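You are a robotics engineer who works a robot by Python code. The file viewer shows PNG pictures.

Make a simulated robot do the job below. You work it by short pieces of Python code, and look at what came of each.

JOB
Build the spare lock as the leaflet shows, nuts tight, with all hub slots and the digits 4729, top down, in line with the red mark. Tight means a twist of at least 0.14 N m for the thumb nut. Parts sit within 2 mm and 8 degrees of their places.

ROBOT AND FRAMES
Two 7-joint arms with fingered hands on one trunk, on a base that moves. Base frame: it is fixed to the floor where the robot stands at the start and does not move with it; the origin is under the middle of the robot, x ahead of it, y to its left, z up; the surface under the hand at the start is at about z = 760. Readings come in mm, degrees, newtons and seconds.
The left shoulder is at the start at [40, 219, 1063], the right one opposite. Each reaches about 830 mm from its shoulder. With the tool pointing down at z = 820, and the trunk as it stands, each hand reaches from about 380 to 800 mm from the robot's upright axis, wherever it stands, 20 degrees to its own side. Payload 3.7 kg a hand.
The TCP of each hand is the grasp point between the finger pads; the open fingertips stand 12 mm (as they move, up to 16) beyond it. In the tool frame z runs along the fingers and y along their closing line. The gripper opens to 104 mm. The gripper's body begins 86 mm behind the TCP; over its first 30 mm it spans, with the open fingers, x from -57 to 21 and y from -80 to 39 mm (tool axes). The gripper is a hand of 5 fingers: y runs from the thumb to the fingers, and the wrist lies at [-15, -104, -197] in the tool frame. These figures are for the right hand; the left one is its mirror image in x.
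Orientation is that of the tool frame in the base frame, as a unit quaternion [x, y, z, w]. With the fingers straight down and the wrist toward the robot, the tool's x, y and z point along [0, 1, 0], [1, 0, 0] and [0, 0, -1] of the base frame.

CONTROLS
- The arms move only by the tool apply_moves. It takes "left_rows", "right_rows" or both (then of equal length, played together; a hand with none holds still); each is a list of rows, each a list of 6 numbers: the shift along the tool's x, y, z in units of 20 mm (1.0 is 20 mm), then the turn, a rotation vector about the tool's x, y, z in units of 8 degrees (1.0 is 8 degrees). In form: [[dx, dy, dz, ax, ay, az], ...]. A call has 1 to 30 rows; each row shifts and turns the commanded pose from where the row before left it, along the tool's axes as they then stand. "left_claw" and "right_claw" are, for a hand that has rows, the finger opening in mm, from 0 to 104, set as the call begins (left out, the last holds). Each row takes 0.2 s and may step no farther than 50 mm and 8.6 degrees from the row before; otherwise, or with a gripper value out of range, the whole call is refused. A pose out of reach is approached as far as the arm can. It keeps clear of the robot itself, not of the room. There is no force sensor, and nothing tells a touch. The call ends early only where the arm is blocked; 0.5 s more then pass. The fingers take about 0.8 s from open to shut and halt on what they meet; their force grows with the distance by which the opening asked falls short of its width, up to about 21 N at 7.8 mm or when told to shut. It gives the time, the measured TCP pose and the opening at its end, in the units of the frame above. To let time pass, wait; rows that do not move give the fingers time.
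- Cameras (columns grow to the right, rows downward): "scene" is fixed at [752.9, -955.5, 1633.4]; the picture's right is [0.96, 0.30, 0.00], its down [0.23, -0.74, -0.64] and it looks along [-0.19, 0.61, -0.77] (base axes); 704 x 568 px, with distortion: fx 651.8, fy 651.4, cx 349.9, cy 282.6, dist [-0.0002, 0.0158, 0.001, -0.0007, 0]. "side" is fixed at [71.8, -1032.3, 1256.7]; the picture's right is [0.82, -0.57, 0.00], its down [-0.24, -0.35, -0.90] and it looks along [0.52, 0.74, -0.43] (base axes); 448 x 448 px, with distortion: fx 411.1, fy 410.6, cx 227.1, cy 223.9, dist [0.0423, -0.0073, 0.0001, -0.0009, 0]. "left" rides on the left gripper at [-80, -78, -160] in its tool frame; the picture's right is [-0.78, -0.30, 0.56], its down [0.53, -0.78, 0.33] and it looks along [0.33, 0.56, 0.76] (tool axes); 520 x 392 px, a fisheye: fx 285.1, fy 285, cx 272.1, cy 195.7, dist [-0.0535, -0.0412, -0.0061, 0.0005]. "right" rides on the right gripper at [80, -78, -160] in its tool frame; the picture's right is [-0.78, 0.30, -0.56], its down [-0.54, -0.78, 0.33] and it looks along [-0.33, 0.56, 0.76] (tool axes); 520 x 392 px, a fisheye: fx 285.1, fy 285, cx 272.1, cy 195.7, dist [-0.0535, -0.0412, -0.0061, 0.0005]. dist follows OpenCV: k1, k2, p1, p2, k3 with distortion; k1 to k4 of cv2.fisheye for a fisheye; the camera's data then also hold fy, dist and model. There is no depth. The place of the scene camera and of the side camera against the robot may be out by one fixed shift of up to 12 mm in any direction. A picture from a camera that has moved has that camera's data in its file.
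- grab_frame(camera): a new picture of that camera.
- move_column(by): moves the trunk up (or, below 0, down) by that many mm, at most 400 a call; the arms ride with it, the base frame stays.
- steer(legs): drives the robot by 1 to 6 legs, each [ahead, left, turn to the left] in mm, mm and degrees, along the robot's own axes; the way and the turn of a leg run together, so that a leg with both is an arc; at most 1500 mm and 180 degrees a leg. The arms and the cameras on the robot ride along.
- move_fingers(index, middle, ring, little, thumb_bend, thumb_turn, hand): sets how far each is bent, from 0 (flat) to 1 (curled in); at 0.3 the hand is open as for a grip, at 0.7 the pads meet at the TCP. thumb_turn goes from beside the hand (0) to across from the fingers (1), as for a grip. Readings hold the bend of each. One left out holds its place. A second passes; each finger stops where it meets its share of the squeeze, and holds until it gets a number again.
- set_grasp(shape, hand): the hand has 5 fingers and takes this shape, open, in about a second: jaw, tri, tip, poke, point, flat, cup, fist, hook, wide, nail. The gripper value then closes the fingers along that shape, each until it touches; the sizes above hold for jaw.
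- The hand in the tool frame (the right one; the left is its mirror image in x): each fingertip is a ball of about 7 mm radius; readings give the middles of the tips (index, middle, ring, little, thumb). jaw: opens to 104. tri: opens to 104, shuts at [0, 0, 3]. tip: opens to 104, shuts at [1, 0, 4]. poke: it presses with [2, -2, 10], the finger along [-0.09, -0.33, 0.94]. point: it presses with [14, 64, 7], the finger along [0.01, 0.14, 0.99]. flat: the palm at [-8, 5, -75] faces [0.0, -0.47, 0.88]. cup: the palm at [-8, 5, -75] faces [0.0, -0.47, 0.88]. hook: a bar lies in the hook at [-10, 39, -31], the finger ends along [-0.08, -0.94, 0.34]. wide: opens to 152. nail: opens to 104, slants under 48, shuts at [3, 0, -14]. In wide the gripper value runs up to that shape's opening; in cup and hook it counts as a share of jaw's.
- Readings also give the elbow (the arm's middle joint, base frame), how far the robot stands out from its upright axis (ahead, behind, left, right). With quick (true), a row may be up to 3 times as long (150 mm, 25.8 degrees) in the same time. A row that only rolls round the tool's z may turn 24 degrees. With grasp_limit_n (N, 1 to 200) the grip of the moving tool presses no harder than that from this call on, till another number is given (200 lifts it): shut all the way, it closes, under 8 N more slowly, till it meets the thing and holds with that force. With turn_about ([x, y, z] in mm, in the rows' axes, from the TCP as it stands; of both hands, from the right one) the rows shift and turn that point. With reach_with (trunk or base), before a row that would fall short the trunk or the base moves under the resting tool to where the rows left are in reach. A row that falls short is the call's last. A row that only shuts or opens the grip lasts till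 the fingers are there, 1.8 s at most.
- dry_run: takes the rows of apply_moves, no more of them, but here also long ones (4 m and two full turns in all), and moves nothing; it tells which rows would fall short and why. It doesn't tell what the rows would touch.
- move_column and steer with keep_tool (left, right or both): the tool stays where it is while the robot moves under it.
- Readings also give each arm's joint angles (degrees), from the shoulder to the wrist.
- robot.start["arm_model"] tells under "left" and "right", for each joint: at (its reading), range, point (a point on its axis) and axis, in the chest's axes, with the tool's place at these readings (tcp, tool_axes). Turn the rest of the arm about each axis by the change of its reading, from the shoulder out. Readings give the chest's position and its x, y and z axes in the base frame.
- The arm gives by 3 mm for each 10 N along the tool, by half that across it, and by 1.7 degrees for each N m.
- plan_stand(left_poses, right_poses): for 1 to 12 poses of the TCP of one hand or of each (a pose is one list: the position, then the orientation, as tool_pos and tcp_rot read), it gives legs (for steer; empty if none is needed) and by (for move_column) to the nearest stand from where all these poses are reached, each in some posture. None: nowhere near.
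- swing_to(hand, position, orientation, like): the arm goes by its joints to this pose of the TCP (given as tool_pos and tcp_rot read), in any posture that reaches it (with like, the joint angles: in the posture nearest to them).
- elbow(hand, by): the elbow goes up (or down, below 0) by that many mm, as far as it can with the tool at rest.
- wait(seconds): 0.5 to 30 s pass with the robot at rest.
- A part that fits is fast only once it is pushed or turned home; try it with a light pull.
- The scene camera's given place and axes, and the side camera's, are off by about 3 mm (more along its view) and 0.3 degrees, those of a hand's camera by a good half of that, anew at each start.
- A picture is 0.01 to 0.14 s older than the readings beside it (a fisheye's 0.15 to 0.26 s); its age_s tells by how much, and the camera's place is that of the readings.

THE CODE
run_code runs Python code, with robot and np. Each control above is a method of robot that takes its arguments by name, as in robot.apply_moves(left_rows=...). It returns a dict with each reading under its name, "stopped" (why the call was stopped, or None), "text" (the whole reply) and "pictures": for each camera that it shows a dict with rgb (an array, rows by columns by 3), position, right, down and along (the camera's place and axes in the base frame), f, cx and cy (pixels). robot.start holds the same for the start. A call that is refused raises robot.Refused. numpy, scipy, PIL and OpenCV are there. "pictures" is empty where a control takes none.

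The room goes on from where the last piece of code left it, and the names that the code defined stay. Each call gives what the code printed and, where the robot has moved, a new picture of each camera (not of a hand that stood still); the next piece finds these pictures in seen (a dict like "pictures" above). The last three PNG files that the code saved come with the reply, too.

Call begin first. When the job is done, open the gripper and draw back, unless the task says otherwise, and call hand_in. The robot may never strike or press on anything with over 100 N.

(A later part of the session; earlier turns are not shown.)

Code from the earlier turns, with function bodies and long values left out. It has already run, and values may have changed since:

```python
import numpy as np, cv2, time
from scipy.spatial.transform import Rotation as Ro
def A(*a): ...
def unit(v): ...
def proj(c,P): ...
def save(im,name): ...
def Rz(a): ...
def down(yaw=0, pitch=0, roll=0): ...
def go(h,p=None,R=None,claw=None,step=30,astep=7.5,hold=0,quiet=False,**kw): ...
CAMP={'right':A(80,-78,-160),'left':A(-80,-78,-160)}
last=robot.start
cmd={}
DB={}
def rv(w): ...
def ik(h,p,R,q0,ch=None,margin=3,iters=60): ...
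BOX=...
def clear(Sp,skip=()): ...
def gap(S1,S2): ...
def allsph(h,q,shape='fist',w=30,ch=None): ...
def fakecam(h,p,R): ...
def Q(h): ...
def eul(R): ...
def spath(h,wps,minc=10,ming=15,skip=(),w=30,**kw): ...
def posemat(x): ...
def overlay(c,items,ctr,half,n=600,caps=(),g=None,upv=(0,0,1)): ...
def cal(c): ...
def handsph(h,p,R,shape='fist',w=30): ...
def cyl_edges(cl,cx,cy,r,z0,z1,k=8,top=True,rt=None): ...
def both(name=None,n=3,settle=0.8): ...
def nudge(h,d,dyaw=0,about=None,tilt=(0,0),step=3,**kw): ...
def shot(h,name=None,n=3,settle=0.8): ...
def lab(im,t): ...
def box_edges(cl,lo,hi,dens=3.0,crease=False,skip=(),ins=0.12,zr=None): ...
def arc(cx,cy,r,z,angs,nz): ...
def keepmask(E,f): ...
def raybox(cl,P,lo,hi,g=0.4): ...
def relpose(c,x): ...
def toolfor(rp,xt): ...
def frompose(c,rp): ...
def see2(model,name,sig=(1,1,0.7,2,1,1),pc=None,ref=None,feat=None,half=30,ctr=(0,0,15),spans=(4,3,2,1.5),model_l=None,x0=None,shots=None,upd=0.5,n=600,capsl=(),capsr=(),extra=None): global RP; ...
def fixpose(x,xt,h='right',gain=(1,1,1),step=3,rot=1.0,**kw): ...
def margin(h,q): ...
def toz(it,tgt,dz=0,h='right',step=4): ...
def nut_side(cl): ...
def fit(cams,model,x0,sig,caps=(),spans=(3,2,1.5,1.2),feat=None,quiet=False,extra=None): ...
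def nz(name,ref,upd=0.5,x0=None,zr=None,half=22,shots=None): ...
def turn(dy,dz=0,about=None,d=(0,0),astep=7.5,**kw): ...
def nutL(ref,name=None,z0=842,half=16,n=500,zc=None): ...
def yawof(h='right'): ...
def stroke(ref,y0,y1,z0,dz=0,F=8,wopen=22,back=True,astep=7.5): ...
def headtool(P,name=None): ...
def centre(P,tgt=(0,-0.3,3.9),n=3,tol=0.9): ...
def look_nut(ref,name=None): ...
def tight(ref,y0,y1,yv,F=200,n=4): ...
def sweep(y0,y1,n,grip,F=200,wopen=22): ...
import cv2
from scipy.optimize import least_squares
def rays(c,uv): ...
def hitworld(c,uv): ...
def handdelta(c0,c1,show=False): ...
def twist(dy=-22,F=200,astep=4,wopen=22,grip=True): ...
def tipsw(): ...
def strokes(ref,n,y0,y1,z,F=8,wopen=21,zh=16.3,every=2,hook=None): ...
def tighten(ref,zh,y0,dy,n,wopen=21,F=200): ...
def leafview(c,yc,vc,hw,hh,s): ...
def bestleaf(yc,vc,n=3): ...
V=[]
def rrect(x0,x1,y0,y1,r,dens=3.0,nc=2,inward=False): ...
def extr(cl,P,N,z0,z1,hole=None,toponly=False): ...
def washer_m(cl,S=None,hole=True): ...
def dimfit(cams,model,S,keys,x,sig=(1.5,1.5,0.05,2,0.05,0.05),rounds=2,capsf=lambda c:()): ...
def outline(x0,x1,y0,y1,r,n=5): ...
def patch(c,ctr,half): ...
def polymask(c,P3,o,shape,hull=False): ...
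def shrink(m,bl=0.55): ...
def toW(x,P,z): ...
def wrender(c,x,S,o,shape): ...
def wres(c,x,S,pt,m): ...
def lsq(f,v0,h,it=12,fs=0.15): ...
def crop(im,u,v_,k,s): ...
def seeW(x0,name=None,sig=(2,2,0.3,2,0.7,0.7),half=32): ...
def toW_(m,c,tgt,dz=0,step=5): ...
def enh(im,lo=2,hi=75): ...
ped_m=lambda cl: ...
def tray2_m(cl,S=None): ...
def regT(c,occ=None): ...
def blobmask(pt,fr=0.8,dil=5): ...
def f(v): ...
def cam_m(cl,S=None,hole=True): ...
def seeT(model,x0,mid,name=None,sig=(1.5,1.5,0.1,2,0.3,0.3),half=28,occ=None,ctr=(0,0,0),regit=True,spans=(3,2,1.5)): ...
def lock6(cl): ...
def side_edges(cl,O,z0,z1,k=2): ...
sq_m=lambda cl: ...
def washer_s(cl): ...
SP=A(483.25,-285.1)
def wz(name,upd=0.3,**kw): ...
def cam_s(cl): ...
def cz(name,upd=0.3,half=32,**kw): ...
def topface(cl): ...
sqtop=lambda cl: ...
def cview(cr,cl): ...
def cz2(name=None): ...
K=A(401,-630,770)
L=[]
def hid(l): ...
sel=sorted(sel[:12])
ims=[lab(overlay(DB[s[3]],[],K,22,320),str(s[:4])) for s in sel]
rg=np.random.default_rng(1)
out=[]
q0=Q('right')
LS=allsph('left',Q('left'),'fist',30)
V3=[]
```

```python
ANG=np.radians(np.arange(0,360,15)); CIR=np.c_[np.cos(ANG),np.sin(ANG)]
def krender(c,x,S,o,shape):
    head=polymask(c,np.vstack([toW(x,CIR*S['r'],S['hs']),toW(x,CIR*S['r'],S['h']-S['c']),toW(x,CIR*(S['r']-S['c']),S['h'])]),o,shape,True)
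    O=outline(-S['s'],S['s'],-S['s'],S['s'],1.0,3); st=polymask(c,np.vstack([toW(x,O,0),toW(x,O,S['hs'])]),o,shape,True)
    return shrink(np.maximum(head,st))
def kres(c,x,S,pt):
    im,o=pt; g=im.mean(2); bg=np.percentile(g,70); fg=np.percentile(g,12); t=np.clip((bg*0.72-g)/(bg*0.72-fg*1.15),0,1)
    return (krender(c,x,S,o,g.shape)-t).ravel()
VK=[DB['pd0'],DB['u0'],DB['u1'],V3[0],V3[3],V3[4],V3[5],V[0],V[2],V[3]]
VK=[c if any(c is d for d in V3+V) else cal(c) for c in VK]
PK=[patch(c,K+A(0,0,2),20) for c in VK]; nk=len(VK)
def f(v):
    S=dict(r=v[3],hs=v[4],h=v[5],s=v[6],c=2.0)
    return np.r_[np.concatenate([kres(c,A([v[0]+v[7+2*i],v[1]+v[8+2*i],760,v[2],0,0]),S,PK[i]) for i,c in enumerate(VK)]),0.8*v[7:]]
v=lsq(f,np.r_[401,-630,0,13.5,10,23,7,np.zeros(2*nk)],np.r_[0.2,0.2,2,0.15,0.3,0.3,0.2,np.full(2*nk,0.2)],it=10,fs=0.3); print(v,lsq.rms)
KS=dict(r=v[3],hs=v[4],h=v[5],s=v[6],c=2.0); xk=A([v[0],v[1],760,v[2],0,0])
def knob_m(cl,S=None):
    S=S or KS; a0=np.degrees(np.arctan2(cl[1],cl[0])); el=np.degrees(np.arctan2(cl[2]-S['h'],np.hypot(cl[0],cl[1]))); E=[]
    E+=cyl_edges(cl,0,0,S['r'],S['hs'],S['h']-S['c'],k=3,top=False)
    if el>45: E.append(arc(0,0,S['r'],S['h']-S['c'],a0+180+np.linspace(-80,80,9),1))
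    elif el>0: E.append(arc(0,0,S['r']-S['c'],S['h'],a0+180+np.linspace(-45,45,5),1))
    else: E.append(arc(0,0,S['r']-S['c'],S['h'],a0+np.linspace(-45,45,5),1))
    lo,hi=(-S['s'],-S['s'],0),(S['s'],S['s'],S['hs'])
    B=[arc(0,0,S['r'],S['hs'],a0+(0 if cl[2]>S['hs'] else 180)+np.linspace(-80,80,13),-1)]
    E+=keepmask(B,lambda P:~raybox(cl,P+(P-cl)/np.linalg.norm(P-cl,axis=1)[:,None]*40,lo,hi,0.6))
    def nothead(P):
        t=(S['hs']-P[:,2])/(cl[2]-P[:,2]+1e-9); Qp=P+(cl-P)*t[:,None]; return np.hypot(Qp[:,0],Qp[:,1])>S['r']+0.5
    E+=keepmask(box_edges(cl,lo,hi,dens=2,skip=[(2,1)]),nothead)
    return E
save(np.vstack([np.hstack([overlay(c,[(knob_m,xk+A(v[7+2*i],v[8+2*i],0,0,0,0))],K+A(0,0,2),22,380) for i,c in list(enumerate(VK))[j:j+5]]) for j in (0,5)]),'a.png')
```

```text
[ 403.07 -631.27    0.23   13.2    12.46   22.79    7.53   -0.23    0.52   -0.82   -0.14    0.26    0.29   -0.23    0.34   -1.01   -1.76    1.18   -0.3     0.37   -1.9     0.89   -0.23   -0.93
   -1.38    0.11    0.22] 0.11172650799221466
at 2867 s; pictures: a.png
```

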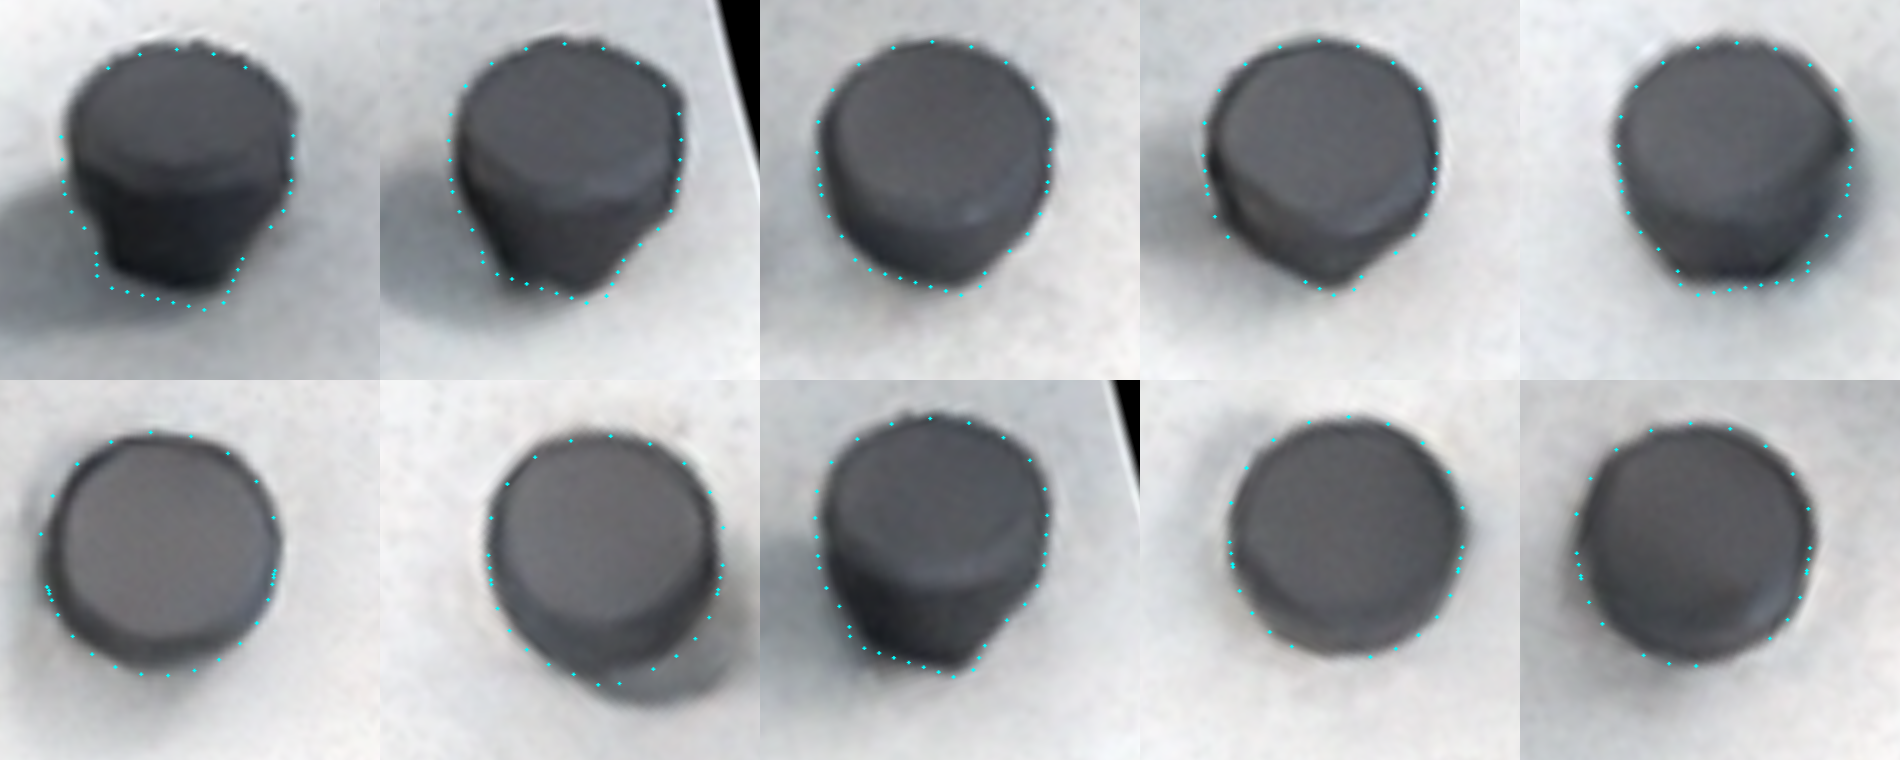

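```python
KS=dict(r=13.0,hs=11.8,h=22.7,s=7.1,c=2.0); xk=A([403,-631.3,760,2,0,0]); KM_=A(0,0.5,3.7); KMID=(0,0,16.5)
spath('right',[((403,-631,822),down(12))],w=38,claw=38,quiet=True,skip=('knob',))
sk=dict(sig=(3,3,0.2,0.5,0.2,0.2),half=30,ctr=(0,0,12),regit=False,spans=(4,3,2,1.5))
x,m,c=seeT(knob_m,xk,KMID,**sk)
toW_(m,c,KM_,16,8); x,m,c=seeT(knob_m,x,KMID,**sk); print('rest',c['tool'][1]@(m-KM_)); ia=seeT.im
toW_(m,c,KM_,0,4); x,m,c=seeT(knob_m,x,KMID,'kn7',**sk); print('rest',c['tool'][1]@(m-KM_),last['right_fingertips'])
save(np.hstack([ia,seeT.im]),'a.png')
```

```text
reg  x [ 403.32 -632.14  760.02    1.98    0.     -0.  ] res 0.48 mid in tool [ 1.27  1.94 50.  ] [-10.51  -0.36   0.32] meas [ 402.1 -633.1  826.4] w 38.6
reg  x [ 402.58 -632.04  760.06    1.95    0.02   -0.02] res 0.57 mid in tool [ 1.36 -1.09 18.23] [-10.52  -0.39   0.35] meas [ 404.  -632.7  794.8] w 38.6
rest [ -1.92   0.88 -14.53]
reg  x [ 403.11 -631.96  760.08    1.93    0.03   -0.02] res 0.51 mid in tool [-1.15  0.64  3.95] [-10.46  -0.31   0.4 ] meas [ 402.  -630.2  780. ] w 38.6
rest [ 0.38 -1.1  -0.24] [[8.0, 26.4, 3.8], [-9.0, 25.7, 2.6], [-25.4, -7.2, -54.7], [-35.1, -7.9, -61.5], [0.5, -26.9, 3.0]]
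at 2874 s; pictures: scene, right, side, a.png
```

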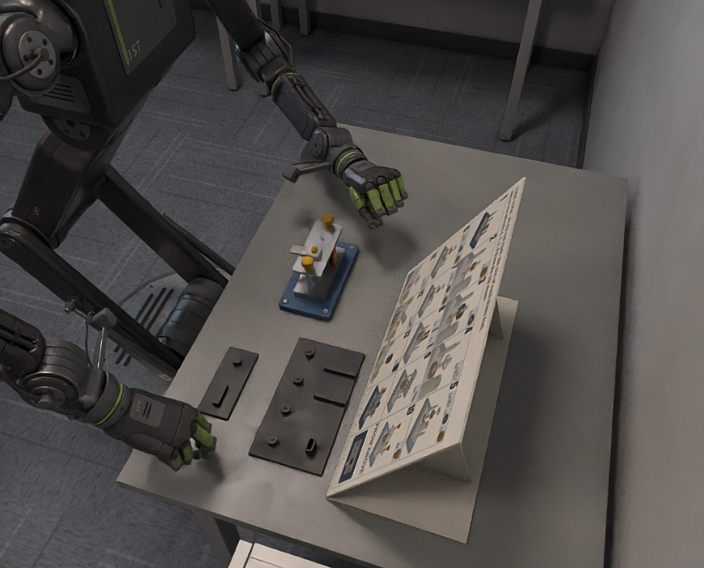

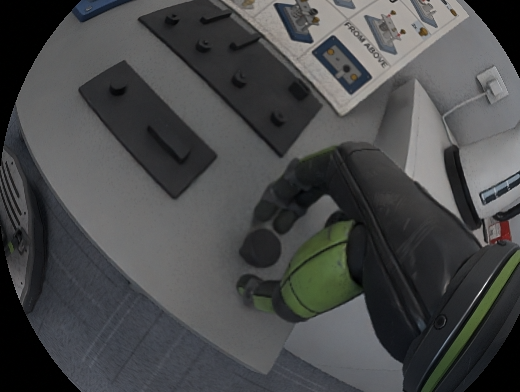

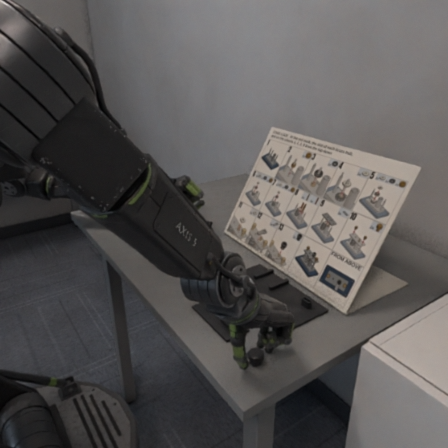

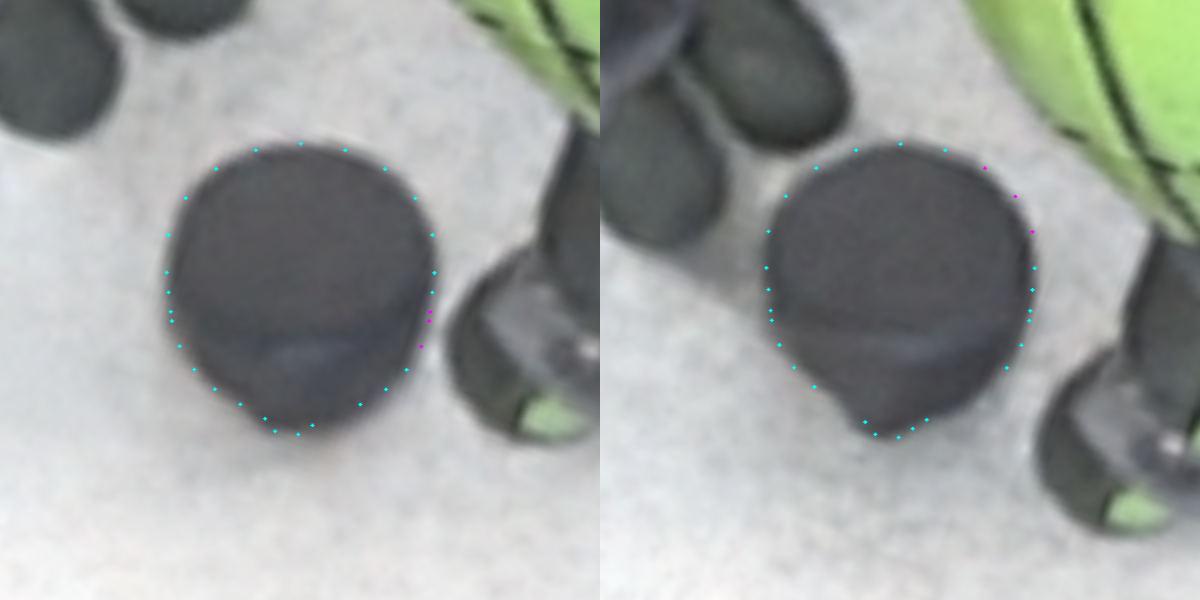

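```python
nudge('right',0.7*c['tool'][1]@(m-A(-0.3,0.5,3.7)))
x,m,c=seeT(knob_m,x,KMID,**sk)
assert np.abs(m-A(-0.3,0.5,3.7)).max()<1.6
go('right',claw=0,hold=4,quiet=True,grasp_limit_n=8)
sk2=dict(sk,sig=(2,2,0.3,2,1,1)); x,m,c=seeT(knob_m,x,KMID,'kn8',**sk2); RP=relpose(c,x); print(last['right_fingertips']); ia=seeT.im
nudge('right',(0,0,25),step=6)
c=cal(shot('right')); x,m,c=seeT(knob_m,frompose(c,RP),KMID,'kn9',**sk2); ib=seeT.im
assert last['right_width']>15
BOX.pop('knob',None)
pt,Rt=toolfor(RP,A([*SP,890,0,0,0]))
spath('right',[((420,-580,860),None),((462,-380,920),Rt),(pt,None)],w=22,skip=('lock',),minc=8)
cr,cl=both('kn10'); xx=frompose(cr,RP)
save(np.hstack([ia,ib,overlay(cl,[(knob_m,xx)],xx[:3]+A(0,0,8),24,600)]),'a.png')
```

```text
reg  x [ 403.42 -632.35  760.11    1.94    0.03   -0.01] res 0.53 mid in tool [-0.67  0.47  4.25] [-10.43  -0.21   0.44] meas [ 402.4 -631.5  780.8] w 38.6
reg  x [ 403.55 -632.29  760.13    2.76    0.08    0.39] res 0.63 mid in tool [-0.66  0.66  4.23] [-9.62  0.17  0.56] meas [ 402.5 -631.5  780.8] w 20.5
[[8.4, 16.5, 4.2], [-8.7, 17.0, 4.3], [-24.4, -5.4, -65.2], [-37.0, -5.1, -70.3], [0.3, -16.8, 3.6]]
reg  x [ 403.57 -632.14  784.86    2.45    0.61    0.63] res 0.65 mid in tool [-1.06  0.43  4.22] [-9.87  0.3   1.15] meas [ 403.2 -630.5  805.9] w 20.1
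clear 42 tray2, gap 81; every row is in reach
right at [ 480.8 -285.6  912. ] err [-1.66 -1.08  1.28] [-0.34 -0.05  0.36] w 20.4 t 2884.7
at 2886 s; pictures: scene, right, side, a.png
```

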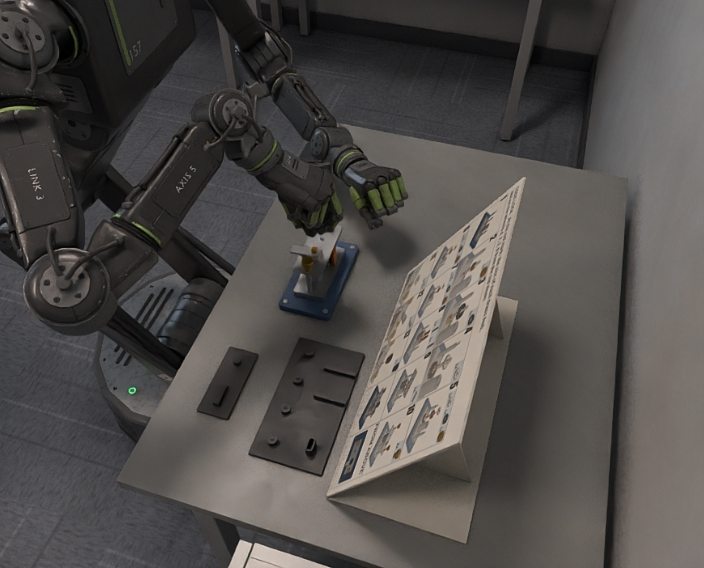

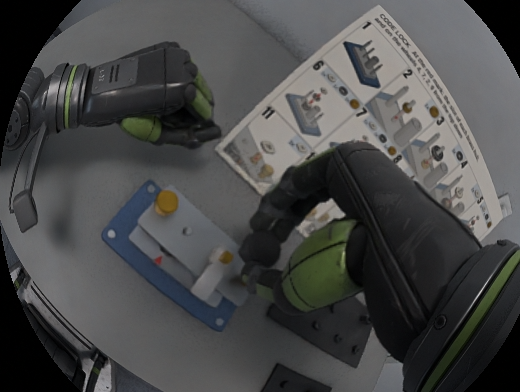

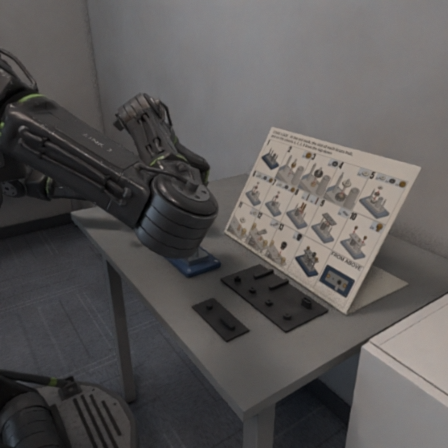

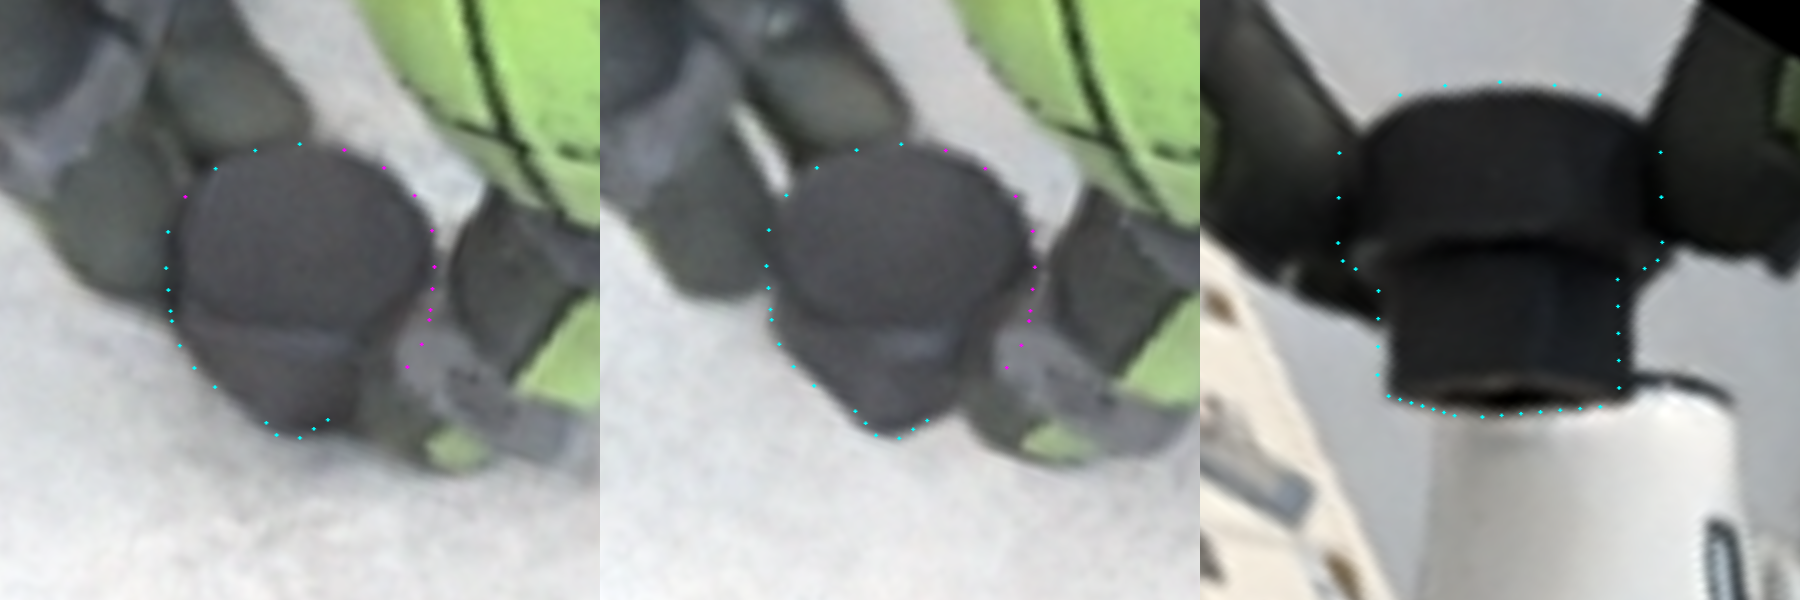

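```python
KV=[]; p0,R0=cmd['right']; y0=yawof(); print(y0)
for yw in (-15,10,32,55,78):
    spath('right',[((483,-285,903),Rz(yw-y0)@R0)],w=22,skip=('lock',),quiet=True,minc=8)
    cr,cl=both('kny%d'%yw); KV.append((cr,cl))
ims=[overlay(cl,[],frompose(cr,RP)[:3]+A(0,0,8),19,380) for cr,cl in KV]
save(np.hstack(ims),'a.png')
```

```text
9.615102029746987
at 2899 s; pictures: scene, right, side, a.png
```

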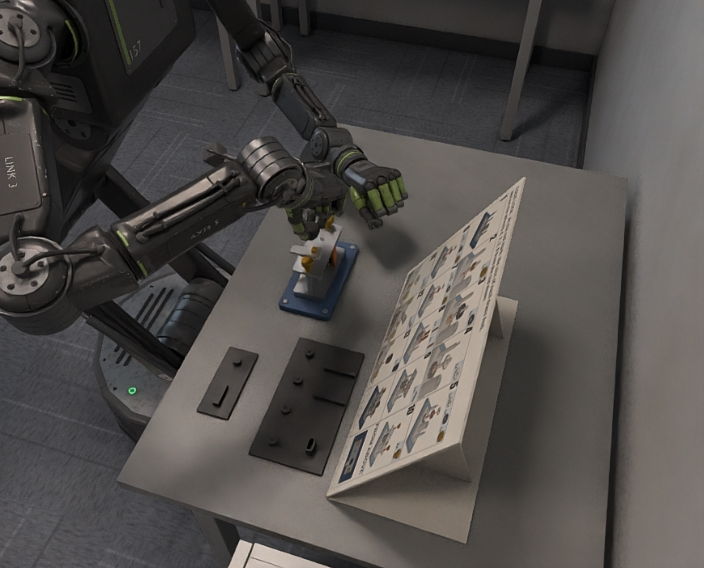

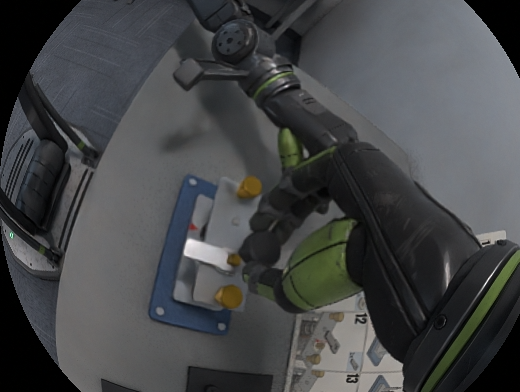

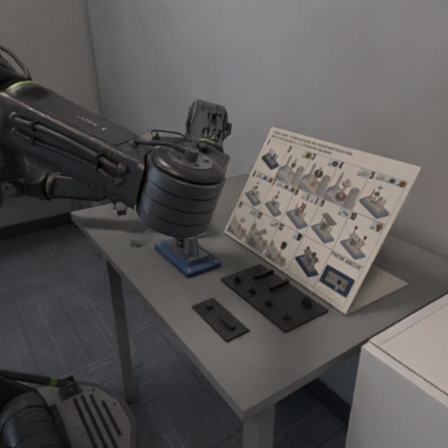

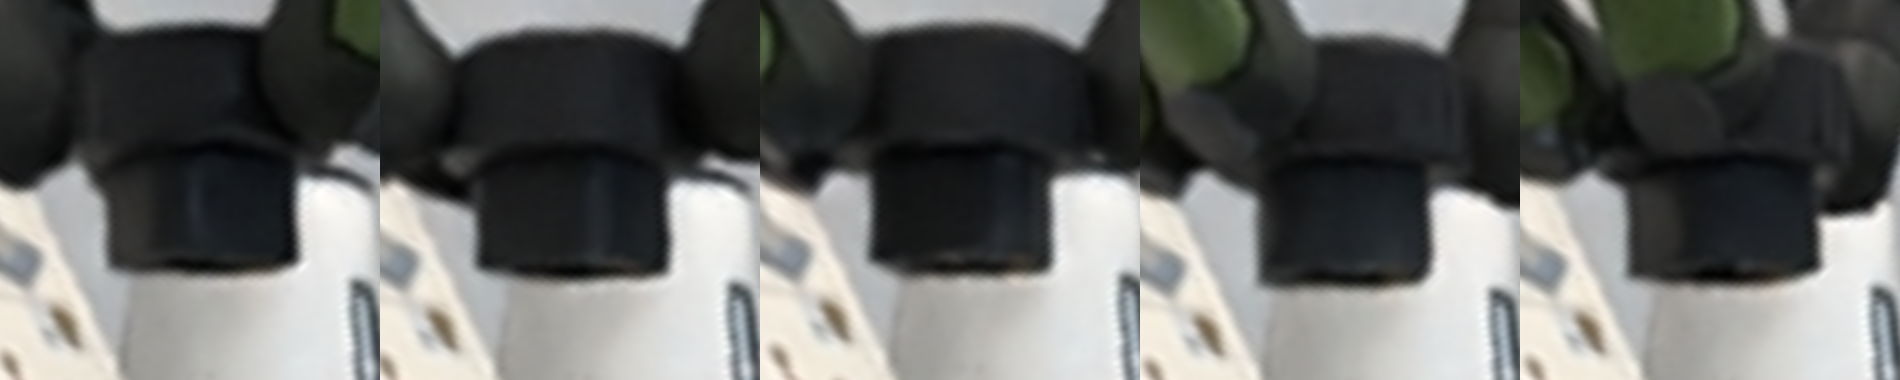

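```python
for yw in (66,48,40,22):
    spath('right',[((483,-285,903),Rz(yw-y0)@R0)],w=22,skip=('lock',),quiet=True,minc=8)
    cr,cl=both('kny%d'%yw); KV.append((cr,cl))
def stemw(cr,cl):
    xx=frompose(cr,RP); d=xx[:3]-cl['position']; az=np.degrees(np.arctan2(d[1],d[0])); e=unit(np.cross(d,[0,0,1.]))
    u=np.arange(-15,15,0.05); W=[]
    for z in np.arange(2.5,6.1,0.5):
        P=xx[:3]+A(0,0,z)+u[:,None]*e; uv=np.float32(proj(cl,P))[:,:2]
        g=cv2.remap(np.float32(cl['rgb']).mean(2),uv[None,:,0],uv[None,:,1],cv2.INTER_LINEAR)[0]; fg=np.median(g[220:380]); ed=[]
        for sl,sg in ((slice(0,220),-1),(slice(380,600),1)):
            gg=g[sl]; uu=u[sl]; k=np.argmax(sg*np.gradient(cv2.GaussianBlur(gg[None],(0,0),5)[0])); a,b=gg[max(k-25,0)],gg[min(k+25,len(gg)-1)]
            s_=slice(max(k-25,0),min(k+26,len(gg))); t=(gg[s_]-a)/(b-a); ed.append(uu[s_][-1]-np.clip(t,0,1).sum()*0.05)
        W.append(ed)
    W=np.median(W,0); return xx[3]-az,W[1]-W[0],W.mean()
D=np.array([stemw(*k) for k in KV]); D[:,0]%=90; print(D[np.argsort(D[:,0])])
def fw(v): 
    t=np.radians(D[:,0]+v[2]); return 2*(v[0]-v[1])*(np.abs(np.cos(t))+np.abs(np.sin(t)))+2*v[1]-D[:,1]
r=least_squares(fw,[8,4,0]); print(r.x,r.fun)
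```

```text
[[ 3.41 16.87  0.35]
 [11.12 16.57  1.01]
 [17.52 17.36  1.37]
 [28.63 18.44  1.96]
 [37.92 19.02  1.11]
 [40.81 19.16  1.28]
 [62.95 19.23  0.24]
 [74.94 18.57  1.38]
 [84.54 18.04  1.1 ]]
[ 8.14  4.35 -8.58] [-0.01  0.04 -0.15 -0.   -0.02 -0.03  0.03  0.05  0.1 ]
at 2908 s; pictures: scene, right, side
```

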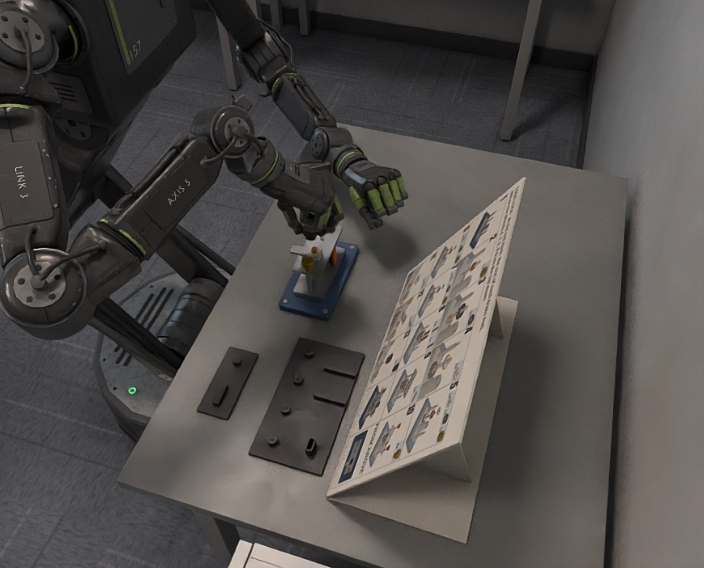

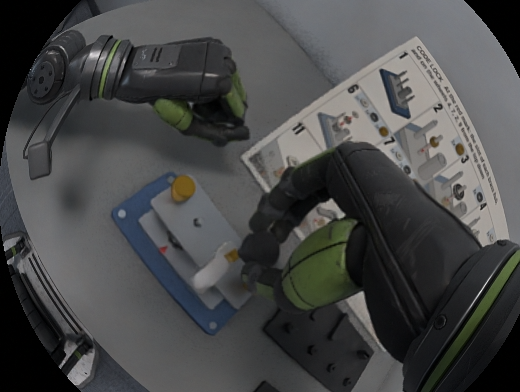

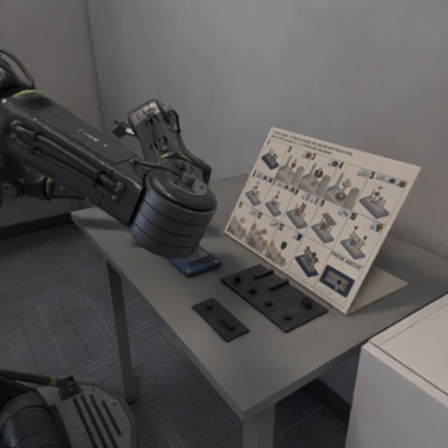

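```python
RP=(RP[0],RP[1]@Rz(r.x[2])); KS.update(s=8.05,sr=4.35)
pt,Rt=toolfor(RP,A([*SP,883,-0.5,0,0])); print(eul(Rt))
ax=unit(np.cross([0,0,1.],A(0.55,-0.83,0))); Rk=rv(ax*38)@Rt; pk=A(462,-250,892)-Rk@RP[0]
spath('right',[(pt+A(0,0,12),Rt),(pk,Rk)],w=22,quiet=True,minc=12)
cr,cl=both('kn11',n=5); xx=frompose(cr,RP)
def sock(cl_):
    P,N=rrect(-4.1,4.1,-4.1,4.1,0,dens=2,inward=True); P2,N2=rrect(-8.05,8.05,-8.05,8.05,4.35)
    return [(np.c_[Q_,0*Q_[:,0]],np.c_[-M[:,1],M[:,0],0*Q_[:,0]],np.c_[M,0*Q_[:,0]]) for Q_,M in ((P,N),(P2,N2))]
c2=dict(cl); c2['rgb']=255*(np.clip(np.float32(cl['rgb'])/255,0,1))**0.5
save(np.hstack([overlay(c2,[(sock,xx)],xx[:3],17,700,g=1.5),overlay(c2,[],xx[:3],17,700,g=1.5)]),'a.png')
```

```text
[17.69  0.17 -0.56]
at 2911 s; pictures: scene, right, side, a.png
```

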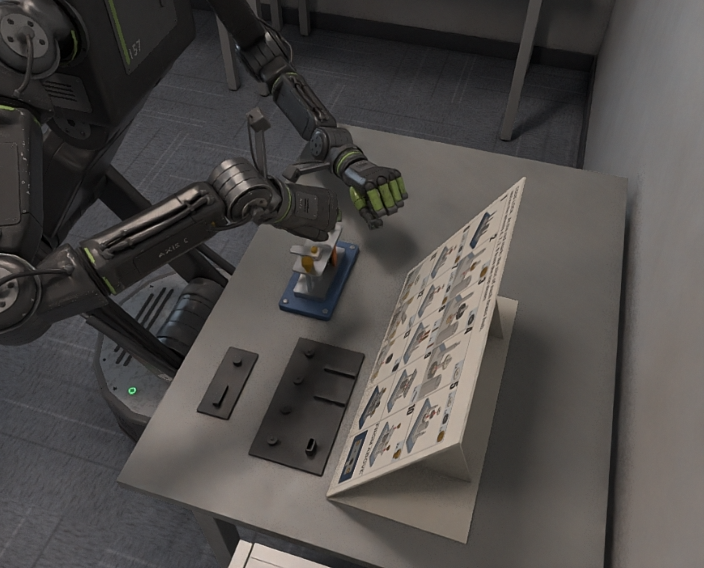

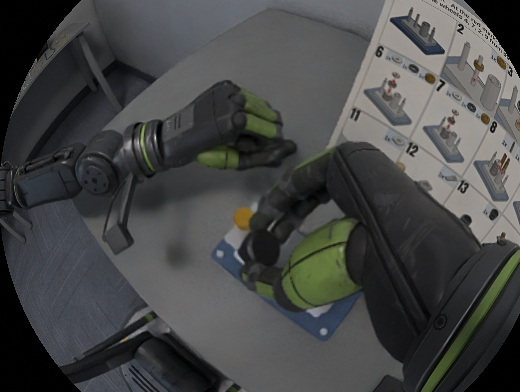

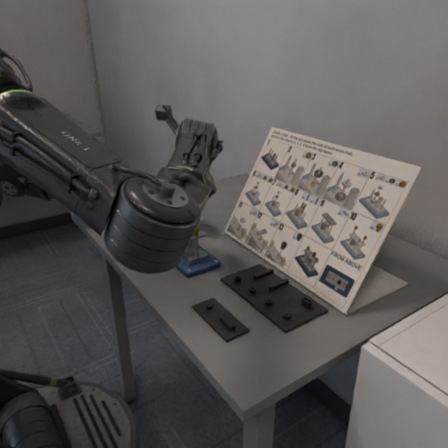

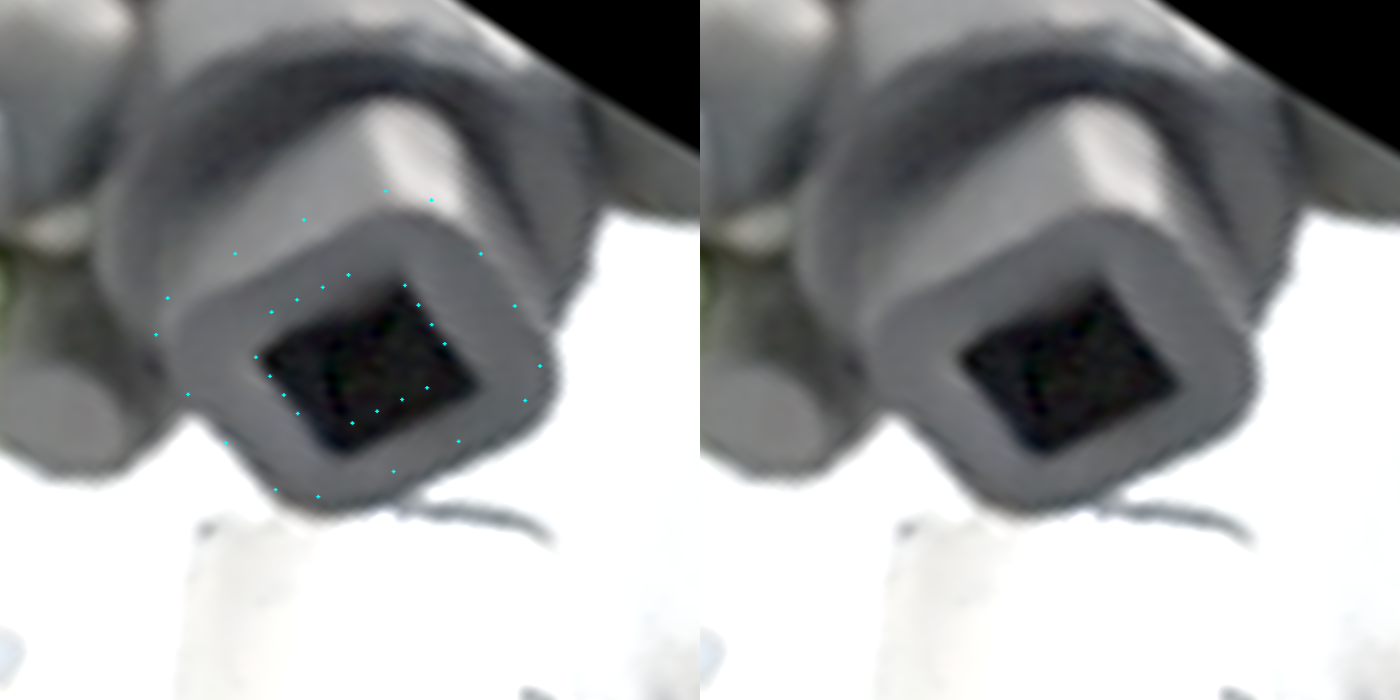

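```python
c2['caps']=[]; xs=fit([c2],sock,xx,(2,2,2,4,0.5,0.5),spans=(4,3,2,1.5)); print(xx,np.degrees(Ro.from_matrix(posemat(xx)[1].T@posemat(xs)[1]).as_rotvec()))
def knob_s(cl):
    S=KS; a0=np.degrees(np.arctan2(cl[1],cl[0]))
    P,N=rrect(-S['s'],S['s'],-S['s'],S['s'],S['sr'],dens=2); f=((cl[:2]-P)*N).sum(1)>0
    if cl[2]>60:
        E=[e for e in knob_m(cl,dict(S,s=0.1)) if len(e[0]) and e[0][:,2].min()>5]
        def lineb(P3): return raybox(cl,P3+(P3-cl)/np.linalg.norm(P3-cl,axis=1)[:,None]*40,(-S['s'],-S['s'],0),(S['s'],S['s'],S['hs']),0.0)&(P3[:,2]<S['hs']+0.1)
        def nothead(P3):
            t=(S['hs']-P3[:,2])/(cl[2]-P3[:,2]); Qp=P3+(cl-P3)*t[:,None]; return np.hypot(Qp[:,0],Qp[:,1])>S['r']+0.5
        return keepmask(E,lambda P3:~lineb(P3))+keepmask([extr(cl,P[f],N[f],0,5)],nothead)
    E=side_edges(cl,outline(-S['s'],S['s'],-S['s'],S['s'],S['sr'],9),-1.5,9.5,k=5)
    g=np.abs((N*unit(cl[:2])).sum(1))>0.35; m=g&(f if cl[2]>0 else ~f)
    E.append((np.c_[P[m],np.zeros(m.sum())],np.c_[-N[m,1],N[m,0],np.zeros(m.sum())],np.tile([0,0,-1.],(m.sum(),1))))
    E.append(arc(0,0,S['r']-S['c']+0.5,S['h'],a0+(180 if cl[2]>S['h'] else 0)+np.linspace(-35,35,5),1))
    return E
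KCAP=[([0,0,5],[0,0,8],10),([0,0,16],[0,0,17],15)]
def kz(name,upd=0.3,half=24,**kw): return see2(knob_s,name,pc=KCAP,ref=SP,half=half,ctr=(0,0,5),sig=(1,1,1,0.1,1.0,1.0),upd=upd,spans=(3,2,1.5),**kw)
spath('right',[(pt+A(0,0,12),Rt),(pt-A(0,0,10),None)],w=22,quiet=True,minc=8,skip=('lock',))
x=kz('kn12',upd=0.7)
```

```text
fit [ 457.14 -250.79  891.31  358.57   31.19   21.47] sd [0.45 0.95 0.24 1.86 0.47 0.48] res 0.25 n [30]
[ 458.23 -251.18  892.56  359.69   31.17   21.45] [ 0.01  0.02 -1.12]
regR [ 0.25 -0.3  -0.03] regL [-1.01  0.91 -1.32] meas [ 481.3 -283.9  893.7] cmd [ 482.39 -284.63  893.72] w 16.9
  part [ -2.8   -0.09 873.44] az 359.8 tilt [0.33 0.96] res 0.31 | tool [-0.3  -0.47 20.58] [-18.2    0.54   1.61]
at 2914 s; pictures: scene, right, side, a.png
```

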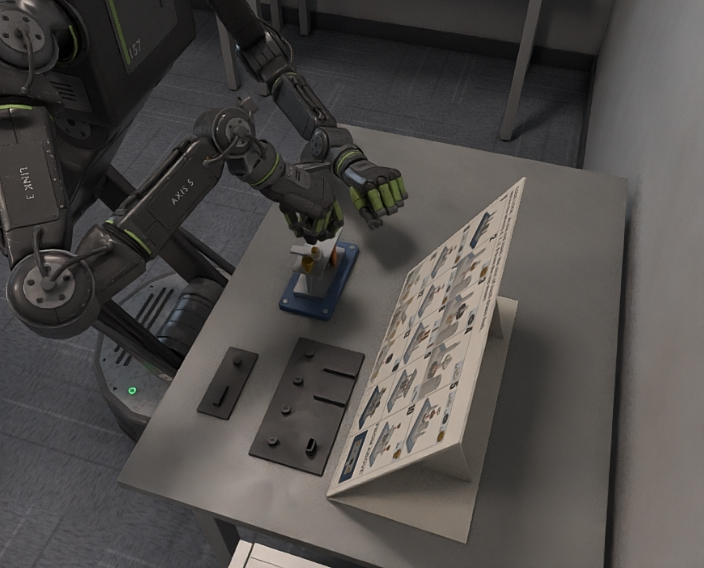

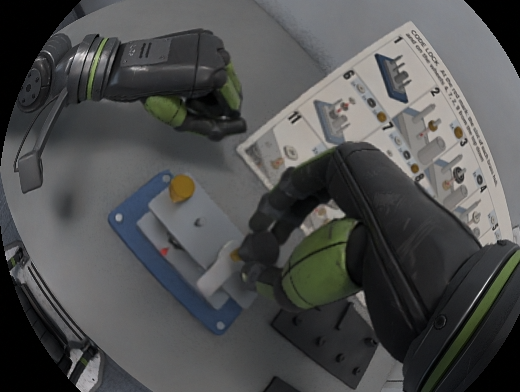

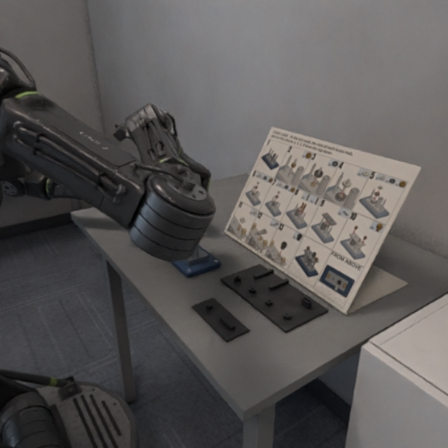

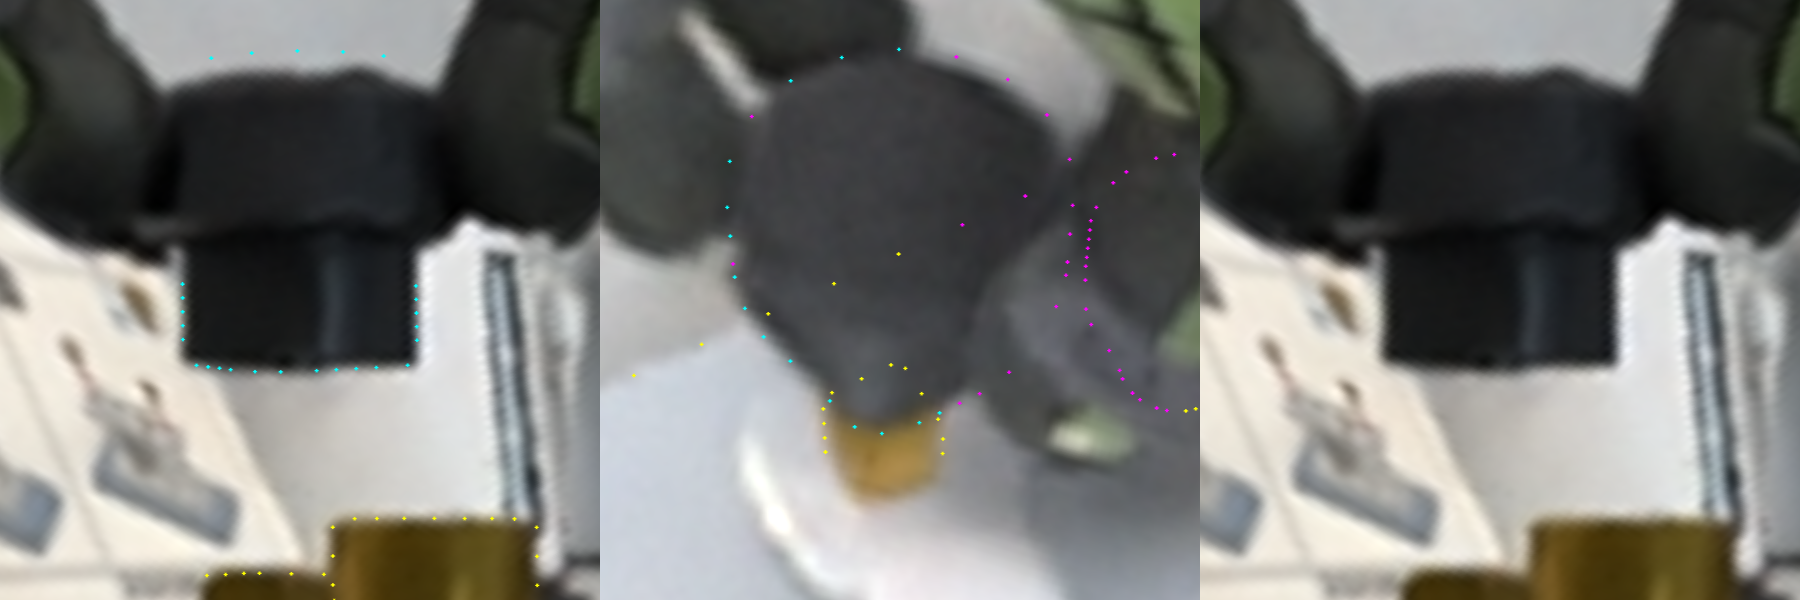

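```python
KS.update(h=21.2,hs=10.4,c=1.6)
x=kz('kn13',upd=0.7); print(last['right_fingertips'])
fixpose(x,[*SP,865,x[3],0,0],rot=0.5,step=4); x=kz('kn14')
fixpose(x,[*SP,859.5,x[3],0,0],rot=0.5,step=3); x=kz('kn15')
```

```text
regR [ 0.43 -0.3  -0.26] regL [-1.04  0.95 -1.33] meas [ 481.3 -283.9  893.7] cmd [ 482.39 -284.63  893.72] w 17.6
  part [ -2.72  -0.28 873.5 ] az 359.8 tilt [0.72 1.62] res 0.38 | tool [-0.55 -0.31 20.72] [-18.21   1.1    2.19]
[[9.1, 15.9, 4.4], [-8.9, 16.8, 4.3], [-24.8, -4.1, -65.8], [-37.0, -5.1, -70.3], [-0.3, -16.1, 3.2]]
regR [-0.38  0.07  0.42] regL [-1.11  1.01 -1.28] meas [ 482.7 -284.6  886. ] cmd [ 484.82 -284.23  885.23] w 17.6
  part [  0.38   0.09 865.37] az 359.8 tilt [-0.06  0.85] res 0.41 | tool [-0.72 -0.19 20.88] [-18.21   1.01   1.67]
regR [ 0.23  0.01 -0.04] regL [-1.14  0.89 -1.37] meas [ 481.7 -284.5  881. ] cmd [ 484.29 -284.32  879.37] w 19.1
  part [ -0.75   0.48 860.31] az 359.8 tilt [1.3 1.2] res 0.36 | tool [ 0.12 -0.17 20.69] [-18.23   1.38   2.98]
at 2920 s; pictures: scene, right, side, a.png
```

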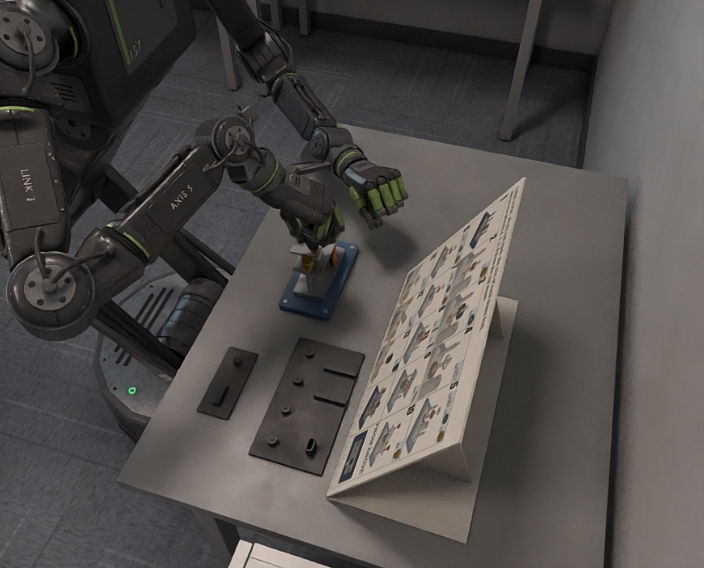

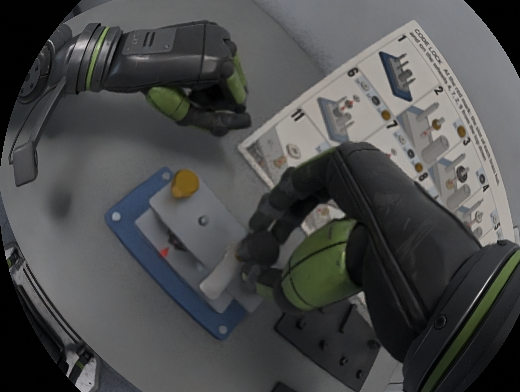

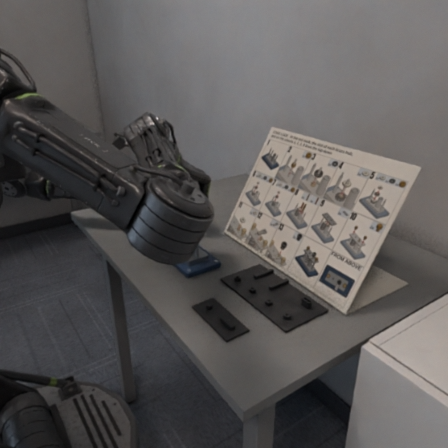

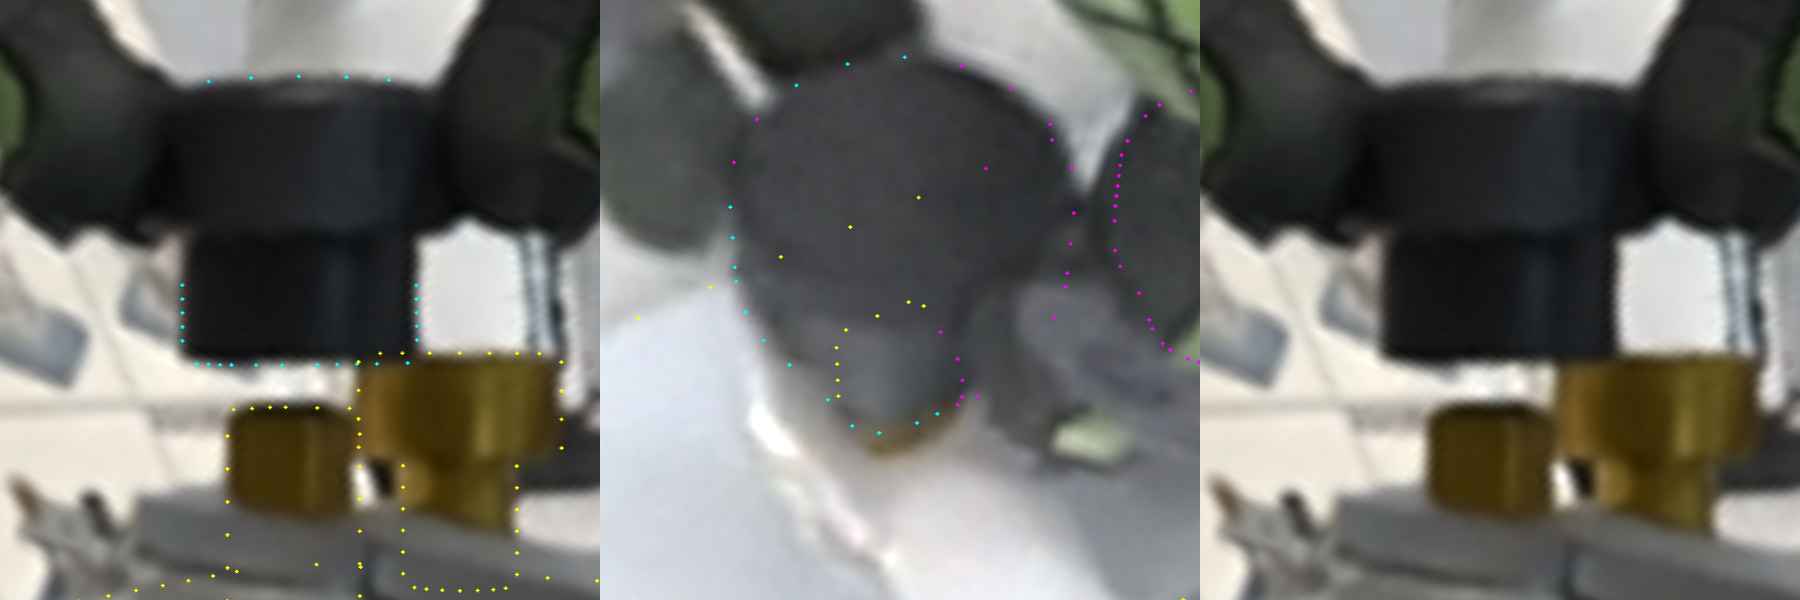

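```python
SP2=SP+A(0.12,0.05)
for i in range(6):
    d=np.r_[SP2-x[:2],859.0-x[2]]
    if np.abs(d[:2]).max()<0.35 and i>0: break
    nudge('right',d*A(0.75,0.75,0.6),about=RP[0],tilt=(-0.4*x[4],-0.4*x[5]) if i==0 else (0,0)); x=kz('kn16')
```

```text
regR [-0.99 -0.32 -0.03] regL [-1.13  0.96 -1.31] meas [ 482.6 -285.   879.6] cmd [ 484.77 -284.46  878.57] w 19.1
  part [ -0.23   0.27 859.31] az 359.8 tilt [1.71 0.41] res 0.36 | tool [ 0.46 -0.91 20.43] [-18.25   0.76   4.01]
at 2922 s; pictures: scene, side, a.png
```

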